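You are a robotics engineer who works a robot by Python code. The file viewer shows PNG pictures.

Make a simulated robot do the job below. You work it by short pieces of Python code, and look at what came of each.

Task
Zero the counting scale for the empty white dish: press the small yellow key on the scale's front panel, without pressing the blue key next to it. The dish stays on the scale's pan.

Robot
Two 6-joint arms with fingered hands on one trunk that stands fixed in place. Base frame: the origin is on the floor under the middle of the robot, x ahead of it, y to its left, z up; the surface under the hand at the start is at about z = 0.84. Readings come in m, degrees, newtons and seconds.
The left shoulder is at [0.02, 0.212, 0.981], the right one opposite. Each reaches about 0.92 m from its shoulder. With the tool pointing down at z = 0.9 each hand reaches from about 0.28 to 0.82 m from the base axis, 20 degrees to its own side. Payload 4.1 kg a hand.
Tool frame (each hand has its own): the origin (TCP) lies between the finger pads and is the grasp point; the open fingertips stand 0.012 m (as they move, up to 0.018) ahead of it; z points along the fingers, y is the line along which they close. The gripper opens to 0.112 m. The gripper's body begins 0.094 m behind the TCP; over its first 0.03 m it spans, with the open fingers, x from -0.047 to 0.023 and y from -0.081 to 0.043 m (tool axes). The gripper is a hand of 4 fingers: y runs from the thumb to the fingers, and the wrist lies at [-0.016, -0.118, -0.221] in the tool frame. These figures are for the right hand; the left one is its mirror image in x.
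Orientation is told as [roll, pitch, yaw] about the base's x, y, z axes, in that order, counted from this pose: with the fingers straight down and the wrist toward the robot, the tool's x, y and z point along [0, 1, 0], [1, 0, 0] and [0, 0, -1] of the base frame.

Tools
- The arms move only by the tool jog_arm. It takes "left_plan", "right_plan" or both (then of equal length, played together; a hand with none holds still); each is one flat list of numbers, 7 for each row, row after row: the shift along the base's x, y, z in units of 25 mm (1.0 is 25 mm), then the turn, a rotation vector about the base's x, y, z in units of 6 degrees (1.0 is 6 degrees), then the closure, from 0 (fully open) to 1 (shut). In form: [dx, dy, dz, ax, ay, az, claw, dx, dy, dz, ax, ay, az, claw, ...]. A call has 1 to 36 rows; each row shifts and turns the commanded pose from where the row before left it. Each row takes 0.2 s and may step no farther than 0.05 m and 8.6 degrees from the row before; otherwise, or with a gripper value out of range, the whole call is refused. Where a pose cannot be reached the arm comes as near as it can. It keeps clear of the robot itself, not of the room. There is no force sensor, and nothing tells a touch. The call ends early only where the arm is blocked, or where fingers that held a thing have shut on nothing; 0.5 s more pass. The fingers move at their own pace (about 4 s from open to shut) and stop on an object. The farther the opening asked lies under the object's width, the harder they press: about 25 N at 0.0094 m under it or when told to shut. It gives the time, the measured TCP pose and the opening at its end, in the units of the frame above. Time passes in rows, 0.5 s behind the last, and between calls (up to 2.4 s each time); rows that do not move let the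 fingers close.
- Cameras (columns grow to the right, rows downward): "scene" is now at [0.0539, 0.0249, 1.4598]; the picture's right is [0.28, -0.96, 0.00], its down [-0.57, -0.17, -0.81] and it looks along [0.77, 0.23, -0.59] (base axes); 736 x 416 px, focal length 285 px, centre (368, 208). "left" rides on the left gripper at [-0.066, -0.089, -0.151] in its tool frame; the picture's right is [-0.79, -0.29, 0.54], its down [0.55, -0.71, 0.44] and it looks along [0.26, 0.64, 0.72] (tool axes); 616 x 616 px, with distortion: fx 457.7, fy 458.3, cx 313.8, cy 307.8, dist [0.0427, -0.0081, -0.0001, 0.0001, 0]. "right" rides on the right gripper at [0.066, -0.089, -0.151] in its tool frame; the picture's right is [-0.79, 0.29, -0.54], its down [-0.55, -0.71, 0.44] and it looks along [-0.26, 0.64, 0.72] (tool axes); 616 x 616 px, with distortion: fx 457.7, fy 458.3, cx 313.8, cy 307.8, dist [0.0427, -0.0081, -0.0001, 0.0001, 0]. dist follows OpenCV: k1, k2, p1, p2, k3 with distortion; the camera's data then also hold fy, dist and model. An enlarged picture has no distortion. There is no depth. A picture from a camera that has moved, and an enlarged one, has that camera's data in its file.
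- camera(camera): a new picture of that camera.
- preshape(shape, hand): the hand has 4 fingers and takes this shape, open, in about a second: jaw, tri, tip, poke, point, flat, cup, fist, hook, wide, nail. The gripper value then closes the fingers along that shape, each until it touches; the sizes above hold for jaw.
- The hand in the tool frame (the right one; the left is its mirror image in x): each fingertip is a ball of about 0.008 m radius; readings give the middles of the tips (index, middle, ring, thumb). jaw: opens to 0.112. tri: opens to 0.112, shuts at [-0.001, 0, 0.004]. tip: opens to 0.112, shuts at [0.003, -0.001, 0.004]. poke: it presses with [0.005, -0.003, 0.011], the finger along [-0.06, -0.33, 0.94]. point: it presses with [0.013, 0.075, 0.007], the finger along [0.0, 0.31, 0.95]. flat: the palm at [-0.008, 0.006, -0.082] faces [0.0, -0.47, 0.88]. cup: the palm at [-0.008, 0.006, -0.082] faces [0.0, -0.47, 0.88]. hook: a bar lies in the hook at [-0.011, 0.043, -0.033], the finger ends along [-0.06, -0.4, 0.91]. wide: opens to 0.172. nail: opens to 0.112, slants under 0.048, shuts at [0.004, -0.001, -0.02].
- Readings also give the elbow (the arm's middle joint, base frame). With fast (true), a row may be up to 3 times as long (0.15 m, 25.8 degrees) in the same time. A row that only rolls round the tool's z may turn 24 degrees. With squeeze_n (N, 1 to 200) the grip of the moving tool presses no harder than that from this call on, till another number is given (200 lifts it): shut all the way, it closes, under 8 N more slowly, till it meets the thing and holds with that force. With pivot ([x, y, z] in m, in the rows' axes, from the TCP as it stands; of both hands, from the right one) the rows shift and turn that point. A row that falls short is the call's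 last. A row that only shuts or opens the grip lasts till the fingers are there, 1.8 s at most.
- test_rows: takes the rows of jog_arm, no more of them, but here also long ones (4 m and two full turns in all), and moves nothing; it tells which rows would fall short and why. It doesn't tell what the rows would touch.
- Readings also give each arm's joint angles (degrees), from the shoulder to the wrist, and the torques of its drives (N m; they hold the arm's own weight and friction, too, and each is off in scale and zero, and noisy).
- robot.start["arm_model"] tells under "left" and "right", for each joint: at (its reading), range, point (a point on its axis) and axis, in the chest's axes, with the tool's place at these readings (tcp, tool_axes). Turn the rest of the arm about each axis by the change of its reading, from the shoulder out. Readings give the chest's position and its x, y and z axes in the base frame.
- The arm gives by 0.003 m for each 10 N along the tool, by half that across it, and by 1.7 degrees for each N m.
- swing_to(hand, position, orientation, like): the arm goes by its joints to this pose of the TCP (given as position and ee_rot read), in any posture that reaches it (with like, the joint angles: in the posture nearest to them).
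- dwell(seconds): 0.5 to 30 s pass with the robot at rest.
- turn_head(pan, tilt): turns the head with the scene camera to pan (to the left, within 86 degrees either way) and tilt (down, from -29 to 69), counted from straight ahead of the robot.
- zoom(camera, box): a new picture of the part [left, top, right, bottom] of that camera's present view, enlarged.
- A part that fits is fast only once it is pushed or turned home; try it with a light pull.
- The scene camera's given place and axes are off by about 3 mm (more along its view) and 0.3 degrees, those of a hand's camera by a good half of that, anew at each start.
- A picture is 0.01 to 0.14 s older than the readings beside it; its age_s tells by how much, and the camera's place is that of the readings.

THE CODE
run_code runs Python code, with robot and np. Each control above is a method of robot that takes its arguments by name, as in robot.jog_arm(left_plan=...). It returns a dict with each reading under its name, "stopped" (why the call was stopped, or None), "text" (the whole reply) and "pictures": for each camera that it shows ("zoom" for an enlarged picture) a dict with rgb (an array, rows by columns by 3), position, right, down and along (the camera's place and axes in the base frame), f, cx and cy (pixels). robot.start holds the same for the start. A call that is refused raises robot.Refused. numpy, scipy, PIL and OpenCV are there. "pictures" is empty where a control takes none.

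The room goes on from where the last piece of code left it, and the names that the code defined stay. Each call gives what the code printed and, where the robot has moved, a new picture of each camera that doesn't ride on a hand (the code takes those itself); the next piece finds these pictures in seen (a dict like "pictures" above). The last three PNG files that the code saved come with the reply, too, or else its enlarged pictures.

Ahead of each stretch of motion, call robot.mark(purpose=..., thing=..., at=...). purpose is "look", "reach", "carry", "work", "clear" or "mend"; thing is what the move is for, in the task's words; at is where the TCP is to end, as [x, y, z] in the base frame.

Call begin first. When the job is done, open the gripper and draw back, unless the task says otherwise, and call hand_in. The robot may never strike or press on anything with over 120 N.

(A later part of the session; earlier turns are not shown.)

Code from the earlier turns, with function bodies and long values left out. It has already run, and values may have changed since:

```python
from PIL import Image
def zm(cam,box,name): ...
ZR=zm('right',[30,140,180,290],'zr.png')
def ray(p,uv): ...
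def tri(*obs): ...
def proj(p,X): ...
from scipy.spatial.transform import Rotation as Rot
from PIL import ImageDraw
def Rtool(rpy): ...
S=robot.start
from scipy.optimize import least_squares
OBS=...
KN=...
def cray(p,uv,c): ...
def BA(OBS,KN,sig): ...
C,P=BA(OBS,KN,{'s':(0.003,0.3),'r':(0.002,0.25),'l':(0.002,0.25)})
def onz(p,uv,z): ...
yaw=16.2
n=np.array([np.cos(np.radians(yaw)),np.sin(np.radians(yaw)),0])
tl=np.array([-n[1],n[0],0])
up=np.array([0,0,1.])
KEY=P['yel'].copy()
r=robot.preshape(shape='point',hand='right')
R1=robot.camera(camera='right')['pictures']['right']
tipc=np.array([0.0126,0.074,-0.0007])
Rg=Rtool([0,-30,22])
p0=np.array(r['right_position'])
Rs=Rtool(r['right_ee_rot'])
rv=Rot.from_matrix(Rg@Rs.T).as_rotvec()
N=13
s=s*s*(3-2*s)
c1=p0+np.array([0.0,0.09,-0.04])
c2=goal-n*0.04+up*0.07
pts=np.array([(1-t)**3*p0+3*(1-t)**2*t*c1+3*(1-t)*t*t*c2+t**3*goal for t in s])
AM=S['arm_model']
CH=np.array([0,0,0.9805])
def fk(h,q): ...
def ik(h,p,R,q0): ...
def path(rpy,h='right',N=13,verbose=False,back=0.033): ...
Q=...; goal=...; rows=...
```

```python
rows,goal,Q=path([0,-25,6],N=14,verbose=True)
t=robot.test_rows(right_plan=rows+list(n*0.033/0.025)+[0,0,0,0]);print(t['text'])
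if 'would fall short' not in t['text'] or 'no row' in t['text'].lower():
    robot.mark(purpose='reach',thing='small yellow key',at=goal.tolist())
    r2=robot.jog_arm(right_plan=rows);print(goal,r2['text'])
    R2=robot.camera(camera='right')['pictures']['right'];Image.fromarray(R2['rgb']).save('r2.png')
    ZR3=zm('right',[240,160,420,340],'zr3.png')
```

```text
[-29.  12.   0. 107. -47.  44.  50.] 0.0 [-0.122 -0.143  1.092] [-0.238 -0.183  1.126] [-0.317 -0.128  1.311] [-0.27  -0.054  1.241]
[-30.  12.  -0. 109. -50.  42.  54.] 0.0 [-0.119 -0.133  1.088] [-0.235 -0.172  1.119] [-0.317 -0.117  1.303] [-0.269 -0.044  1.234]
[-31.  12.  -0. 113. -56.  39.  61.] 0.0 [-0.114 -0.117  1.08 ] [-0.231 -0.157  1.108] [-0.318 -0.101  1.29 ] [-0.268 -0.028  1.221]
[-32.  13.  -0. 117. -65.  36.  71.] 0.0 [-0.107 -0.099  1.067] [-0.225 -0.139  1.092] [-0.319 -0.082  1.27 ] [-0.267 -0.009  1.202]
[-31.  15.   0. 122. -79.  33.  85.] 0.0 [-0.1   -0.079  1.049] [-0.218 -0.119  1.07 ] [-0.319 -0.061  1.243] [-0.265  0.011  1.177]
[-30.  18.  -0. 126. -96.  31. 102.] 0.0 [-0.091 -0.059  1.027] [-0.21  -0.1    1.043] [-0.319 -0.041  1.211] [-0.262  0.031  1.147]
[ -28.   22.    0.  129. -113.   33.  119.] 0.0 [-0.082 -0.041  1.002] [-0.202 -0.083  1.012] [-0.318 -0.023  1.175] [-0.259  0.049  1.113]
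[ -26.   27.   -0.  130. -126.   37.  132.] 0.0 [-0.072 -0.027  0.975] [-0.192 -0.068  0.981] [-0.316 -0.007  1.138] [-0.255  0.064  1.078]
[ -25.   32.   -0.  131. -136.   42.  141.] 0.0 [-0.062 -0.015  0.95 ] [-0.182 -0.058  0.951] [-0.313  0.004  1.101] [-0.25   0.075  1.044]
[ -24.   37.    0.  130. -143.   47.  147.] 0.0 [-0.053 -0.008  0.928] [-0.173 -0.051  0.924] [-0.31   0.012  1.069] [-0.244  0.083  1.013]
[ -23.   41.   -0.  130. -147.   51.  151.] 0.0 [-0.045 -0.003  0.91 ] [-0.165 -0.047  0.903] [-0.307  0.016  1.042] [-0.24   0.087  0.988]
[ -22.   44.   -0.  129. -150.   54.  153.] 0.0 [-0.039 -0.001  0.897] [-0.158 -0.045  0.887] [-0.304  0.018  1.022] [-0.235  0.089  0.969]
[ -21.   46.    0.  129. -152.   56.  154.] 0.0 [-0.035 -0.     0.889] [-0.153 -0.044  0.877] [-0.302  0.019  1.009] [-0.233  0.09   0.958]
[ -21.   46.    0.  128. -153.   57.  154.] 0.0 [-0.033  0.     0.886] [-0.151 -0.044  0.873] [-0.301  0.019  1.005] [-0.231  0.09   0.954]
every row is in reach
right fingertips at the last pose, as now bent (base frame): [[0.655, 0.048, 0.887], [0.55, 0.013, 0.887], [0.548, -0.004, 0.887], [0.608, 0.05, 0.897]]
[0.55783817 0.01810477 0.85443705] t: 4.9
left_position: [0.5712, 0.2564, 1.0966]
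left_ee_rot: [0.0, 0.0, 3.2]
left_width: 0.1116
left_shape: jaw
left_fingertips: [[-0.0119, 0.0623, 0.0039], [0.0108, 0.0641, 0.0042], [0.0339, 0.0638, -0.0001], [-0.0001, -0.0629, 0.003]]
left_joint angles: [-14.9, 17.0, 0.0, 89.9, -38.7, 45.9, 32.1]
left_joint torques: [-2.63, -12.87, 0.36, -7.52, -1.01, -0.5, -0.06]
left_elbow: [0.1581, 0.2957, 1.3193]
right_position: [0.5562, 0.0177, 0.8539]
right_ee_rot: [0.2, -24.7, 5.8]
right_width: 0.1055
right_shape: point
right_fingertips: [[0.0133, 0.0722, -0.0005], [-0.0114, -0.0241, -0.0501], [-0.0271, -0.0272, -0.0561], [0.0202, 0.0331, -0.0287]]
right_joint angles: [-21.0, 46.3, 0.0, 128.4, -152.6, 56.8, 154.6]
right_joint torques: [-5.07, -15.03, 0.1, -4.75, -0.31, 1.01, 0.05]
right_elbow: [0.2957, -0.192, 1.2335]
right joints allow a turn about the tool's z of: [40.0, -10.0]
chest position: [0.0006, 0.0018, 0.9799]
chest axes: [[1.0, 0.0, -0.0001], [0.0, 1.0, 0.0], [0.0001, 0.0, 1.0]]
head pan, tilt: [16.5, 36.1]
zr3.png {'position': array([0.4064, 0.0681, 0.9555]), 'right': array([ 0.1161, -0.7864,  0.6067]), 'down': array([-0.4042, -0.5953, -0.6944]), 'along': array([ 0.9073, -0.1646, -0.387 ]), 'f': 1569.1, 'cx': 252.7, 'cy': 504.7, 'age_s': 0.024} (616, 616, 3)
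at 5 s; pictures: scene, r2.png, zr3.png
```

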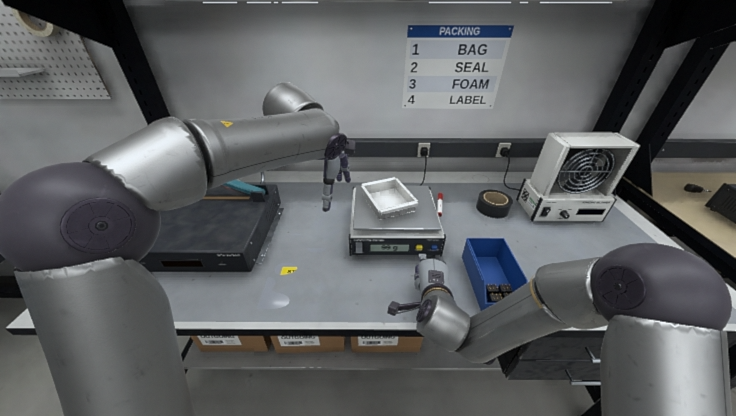

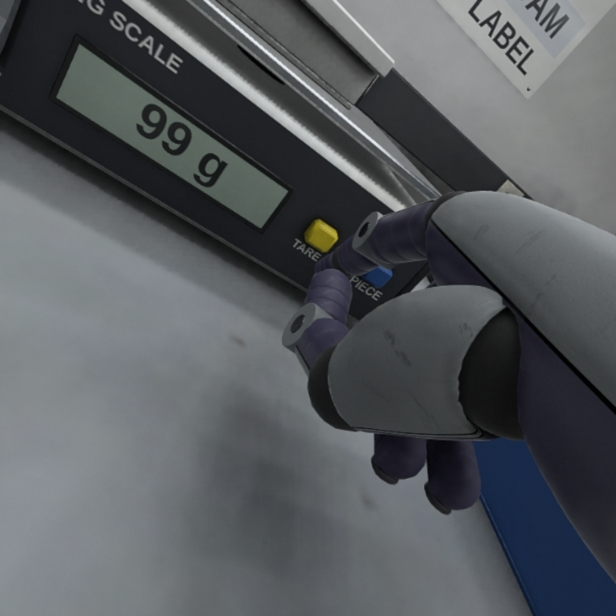

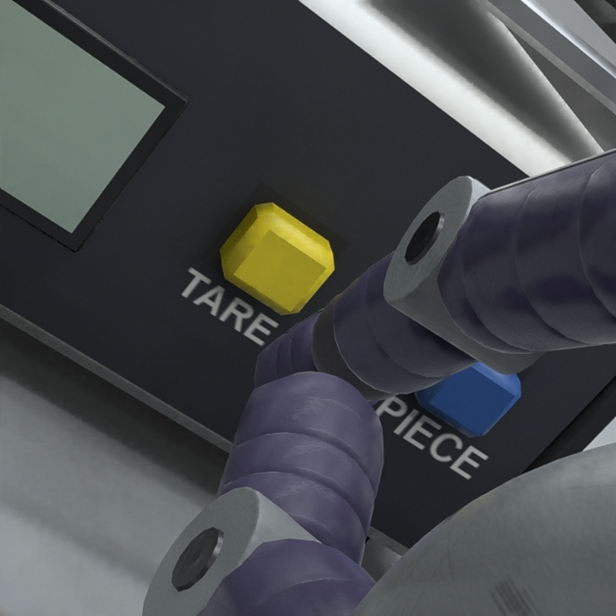

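```python
R2['id']=ZR3['id']='r2'
OBS['yel'].append((ZR3,(280,268)))
OBS['lcdTR'].append((ZR3,(165,106)));OBS['lcdBR'].append((ZR3,(73,234)))
OBS['lcdTL'].append((R2,(79,44)));OBS['lcdBL'].append((R2,(56,97)))
OBS['E'].append((ZR3,(470,480)))
C,P=BA(OBS,KN,{'s':(0.003,0.3),'r':(0.002,0.25),'l':(0.002,0.25),'r2':(0.002,0.25)})
for k in C:print(k,(C[k][:3]*1000).round(1),np.degrees(C[k][3:]).round(2))
for k in ('yel','blue','lcdTR','lcdBR','pTR','pBR'):print(k,P[k].round(4))
print('hand only',tri((ZR,(123,274)),(ZR3,(280,268))))
def tip(r):return np.array(r['right_position'])+Rtool(r['right_ee_rot'])@np.array(r['right_fingertips'][0])
T=tip(r2);print('tip',T,[(P['yel']-T)@a for a in (n,tl,up)])
ZS4=zm('scene',[390,232,460,272],'zs4.png');ZS4['id']='s'
def cproj(p,X):
    c=C[p['id']];v=Rot.from_rotvec(-c[3:]).apply(np.array(X)-p['position']-c[:3]);return proj(p,p['position']+v)
for p,nm in((ZR3,'zr3.png'),(ZS4,'zs4.png')):
    im=Image.fromarray(p['rgb']);d=ImageDraw.Draw(im)
    for X,col in((T,'red'),(P['yel']-n*0.008,'cyan')):
        u=cproj(p,X);rr=0.008*p['f']/((X-p['position'])@p['along']);d.ellipse([u[0]-rr,u[1]-rr,u[0]+rr,u[1]+rr],outline=col)
    im.save(nm)
```

```text
cost 8.987451352319416 229
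sd yel [0.00196207 0.00088858 0.00190526]
s [-4.1 -1.1  3.4] [-0.09  0.22 -0.26]
r [1.7 1.5 0.2] [0.15 0.07 0.03]
l [-0.6 -1.4  0.2] [-0.12 -0.2   0.06]
r2 [0.3 1.1 0.1] [ 0.04 -0.02  0.09]
yel [0.6547 0.0468 0.8862]
blue [0.6665 0.0054 0.886 ]
lcdTR [0.6522 0.0771 0.8958]
lcdBR [0.6522 0.077  0.87  ]
pTR [ 0.681  -0.0143  0.9203]
pBR [ 0.6814 -0.0142  0.8507]
hand only (array([0.6537, 0.0449, 0.8859]), [0.0008, 0.0008])
tip [0.61988747 0.03753574 0.88456643] [np.float64(0.03600532260573935), np.float64(-0.0008425971758288257), np.float64(0.0016286210126895684)]
zs4.png {'position': array([0.0539, 0.0249, 1.4598]), 'right': array([ 0.2845, -0.9587,  0.    ]), 'down': array([-0.5653, -0.1677, -0.8076]), 'along': array([ 0.7743,  0.2297, -0.5897]), 'f': 2966.2, 'cx': -224.8, 'cy': -249.6, 'age_s': 0.036} (416, 736, 3)
at 5 s; pictures: zr3.png, zs4.png
```

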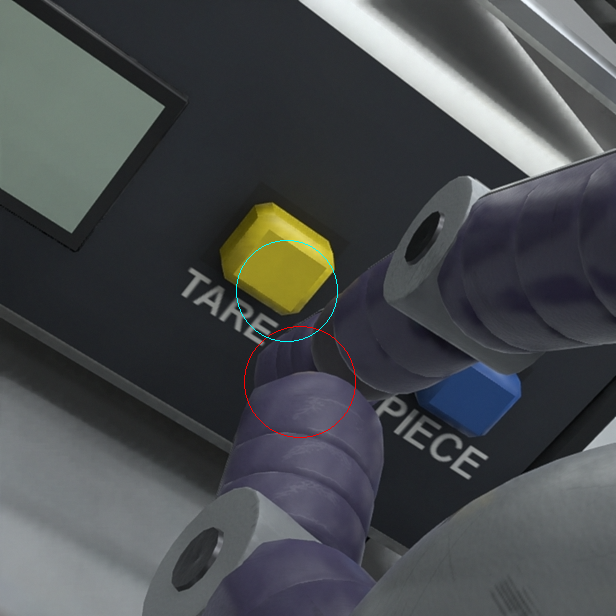

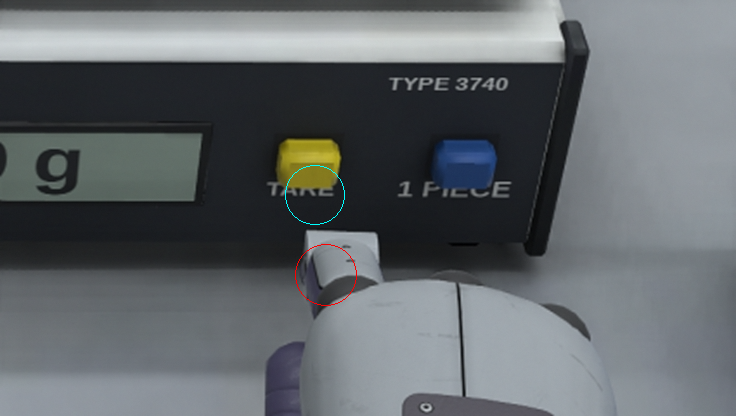

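```python
steps=[0.006,0.009,0.007,0.005,0.003,0.0025]
corr=-0.001*tl+0.0015*up
rows=[]
for i,d in enumerate(steps): rows+=list((n*d+(corr/2 if i<2 else 0))/0.025)+[0,0,0,0]
robot.mark(purpose='work',thing='small yellow key',at=(np.array(r2['right_position'])+n*sum(steps)+corr).tolist())
r3=robot.jog_arm(right_plan=[float(x) for x in rows])
def show(r):
    for k in r:
        if k.startswith('right') or k=='stopped':print(k,r[k])
    T=tip(r);print('tip',T,np.round([(P['yel']-T)@a for a in (n,tl,up)],4))
show(r3)
ZR4=zm('right',[240,160,420,340],'zr4.png');ZS5=zm('scene',[345,215,460,280],'zs5.png')
```

```text
stopped None
right_position [0.5881, 0.0255, 0.8568]
right_ee_rot [0.1, -25.0, 5.9]
right_width 0.1055
right_shape point
right_fingertips [[0.0126, 0.0697, 0.0003], [-0.0114, -0.0241, -0.0501], [-0.0271, -0.0272, -0.0561], [0.0202, 0.0331, -0.0287]]
right_joint angles [-20.5, 48.1, 0.0, 121.8, -151.8, 52.7, 152.0]
right_joint torques [-4.61, -15.26, 0.2, -6.58, -0.39, 1.28, 0.16]
right_elbow [0.3001, -0.1864, 1.2249]
right joints allow a turn about the tool's z of [80.0, -10.0]
tip [0.64975666 0.0445392  0.88600453] [0.0054 0.0008 0.0002]
zr4.png {'position': array([0.4368, 0.0753, 0.9566]), 'right': array([ 0.1153, -0.7863,  0.607 ]), 'down': array([-0.3993, -0.5962, -0.6965]), 'along': array([ 0.9095, -0.1621, -0.3827]), 'f': 1569.1, 'cx': 252.7, 'cy': 504.7, 'age_s': 0.047} (616, 616, 3)
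zs5.png {'position': array([0.0537, 0.0248, 1.4598]), 'right': array([ 0.2844, -0.9587,  0.    ]), 'down': array([-0.5652, -0.1677, -0.8078]), 'along': array([ 0.7744,  0.2298, -0.5895]), 'f': 1825.4, 'cx': 147.2, 'cy': -44.8, 'age_s': 0.026} (416, 736, 3)
at 7 s; pictures: scene, zr4.png, zs5.png
```

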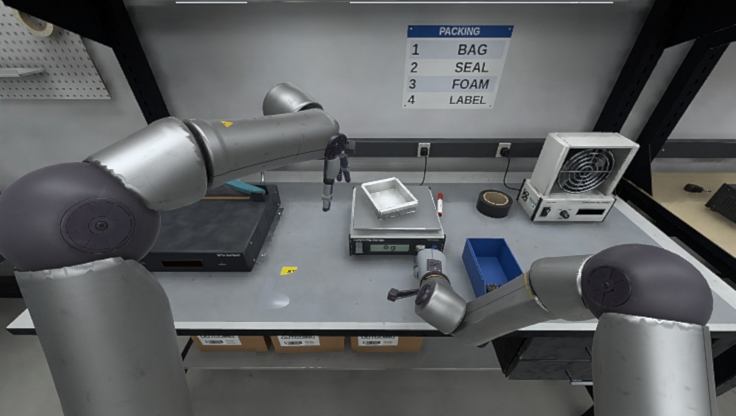

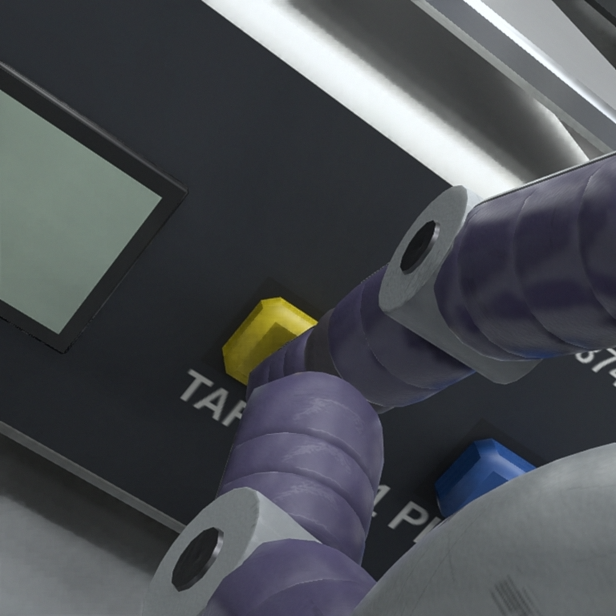

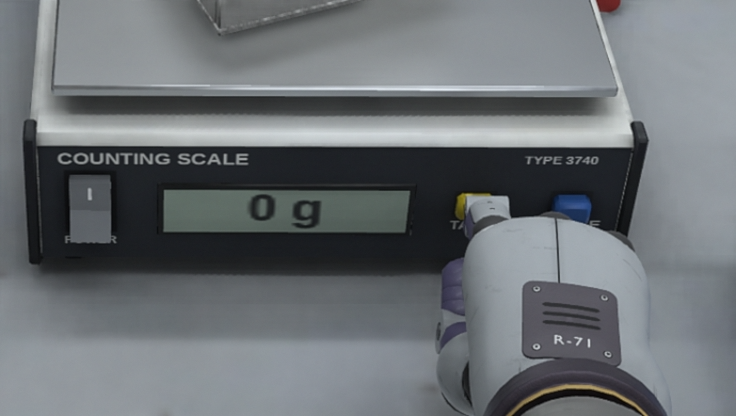

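```python
st=[(0.008,0),(0.016,0.003),(0.02,0.013),(0.016,0.025),(0.011,0.03),(0.006,0.024),(0.003,0.012)]
rows=[]
for b,u in st: rows+=[float(x) for x in (-n*b+up*u)/0.025]+[0,0,0,0]
t=robot.test_rows(right_plan=rows);print(t['text'])
if 'every row' in t['text']:
    robot.mark(purpose='clear',thing='small yellow key',at=(np.array(r3['right_position'])-n*0.08+up*0.107).tolist())
    r4=robot.jog_arm(right_plan=rows);show(r4)
    ZE=zm('scene',[335,165,460,275],'ze.png')
```

```text
every row is in reach
right fingertips at the last pose, as now bent (base frame): [[0.573, 0.024, 0.992], [0.471, -0.011, 0.998], [0.467, -0.028, 1.002], [0.527, 0.026, 1.003]]
stopped None
right_position [0.5119, 0.0037, 0.9641]
right_ee_rot [0.2, -24.8, 5.9]
right_width 0.1055
right_shape point
right_fingertips [[0.0136, 0.0725, -0.0005], [-0.0114, -0.0241, -0.0501], [-0.0271, -0.0272, -0.0561], [0.0202, 0.0331, -0.0287]]
right_joint angles [-28.3, 27.7, 0.0, 135.5, -139.8, 48.1, 145.2]
right_joint torques [-3.81, -11.09, 0.1, -6.12, -0.34, 0.97, 0.1]
right_elbow [0.1999, -0.2289, 1.3093]
right joints allow a turn about the tool's z of [90.0, -20.0]
tip [0.57573903 0.02396771 0.99500726] [ 8.220e-02 -1.000e-04 -1.088e-01]
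ze.png {'position': array([0.054 , 0.0249, 1.4598]), 'right': array([ 0.2845, -0.9587,  0.    ]), 'down': array([-0.5653, -0.1677, -0.8076]), 'along': array([ 0.7743,  0.2297, -0.5897]), 'f': 1078.6, 'cx': 256.4, 'cy': 162.6, 'age_s': 0.038} (416, 736, 3)
at 8 s; pictures: scene, ze.png
```

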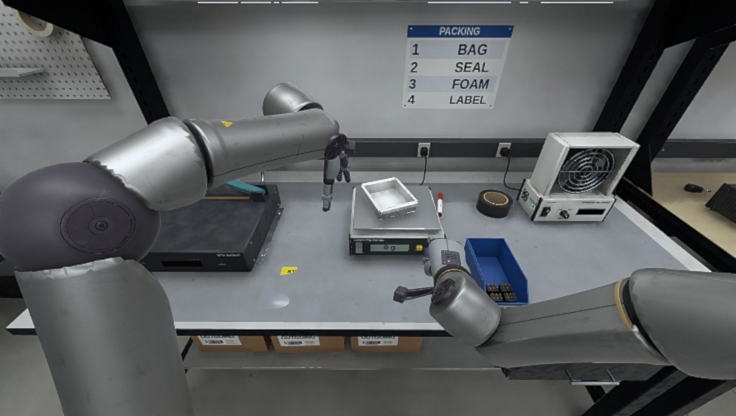

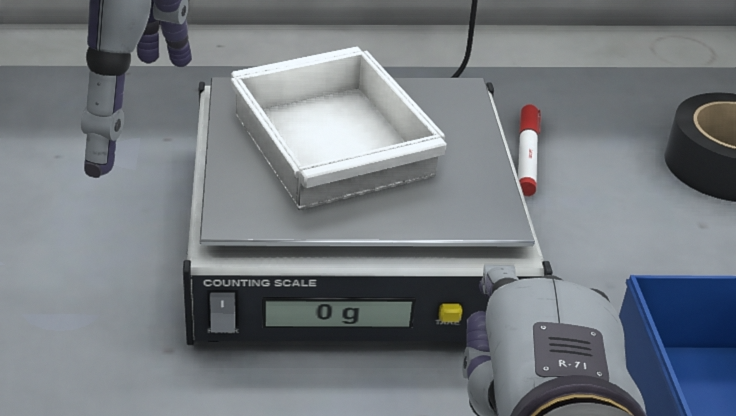

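Request:
hand_in()

```text
Handed in.
```

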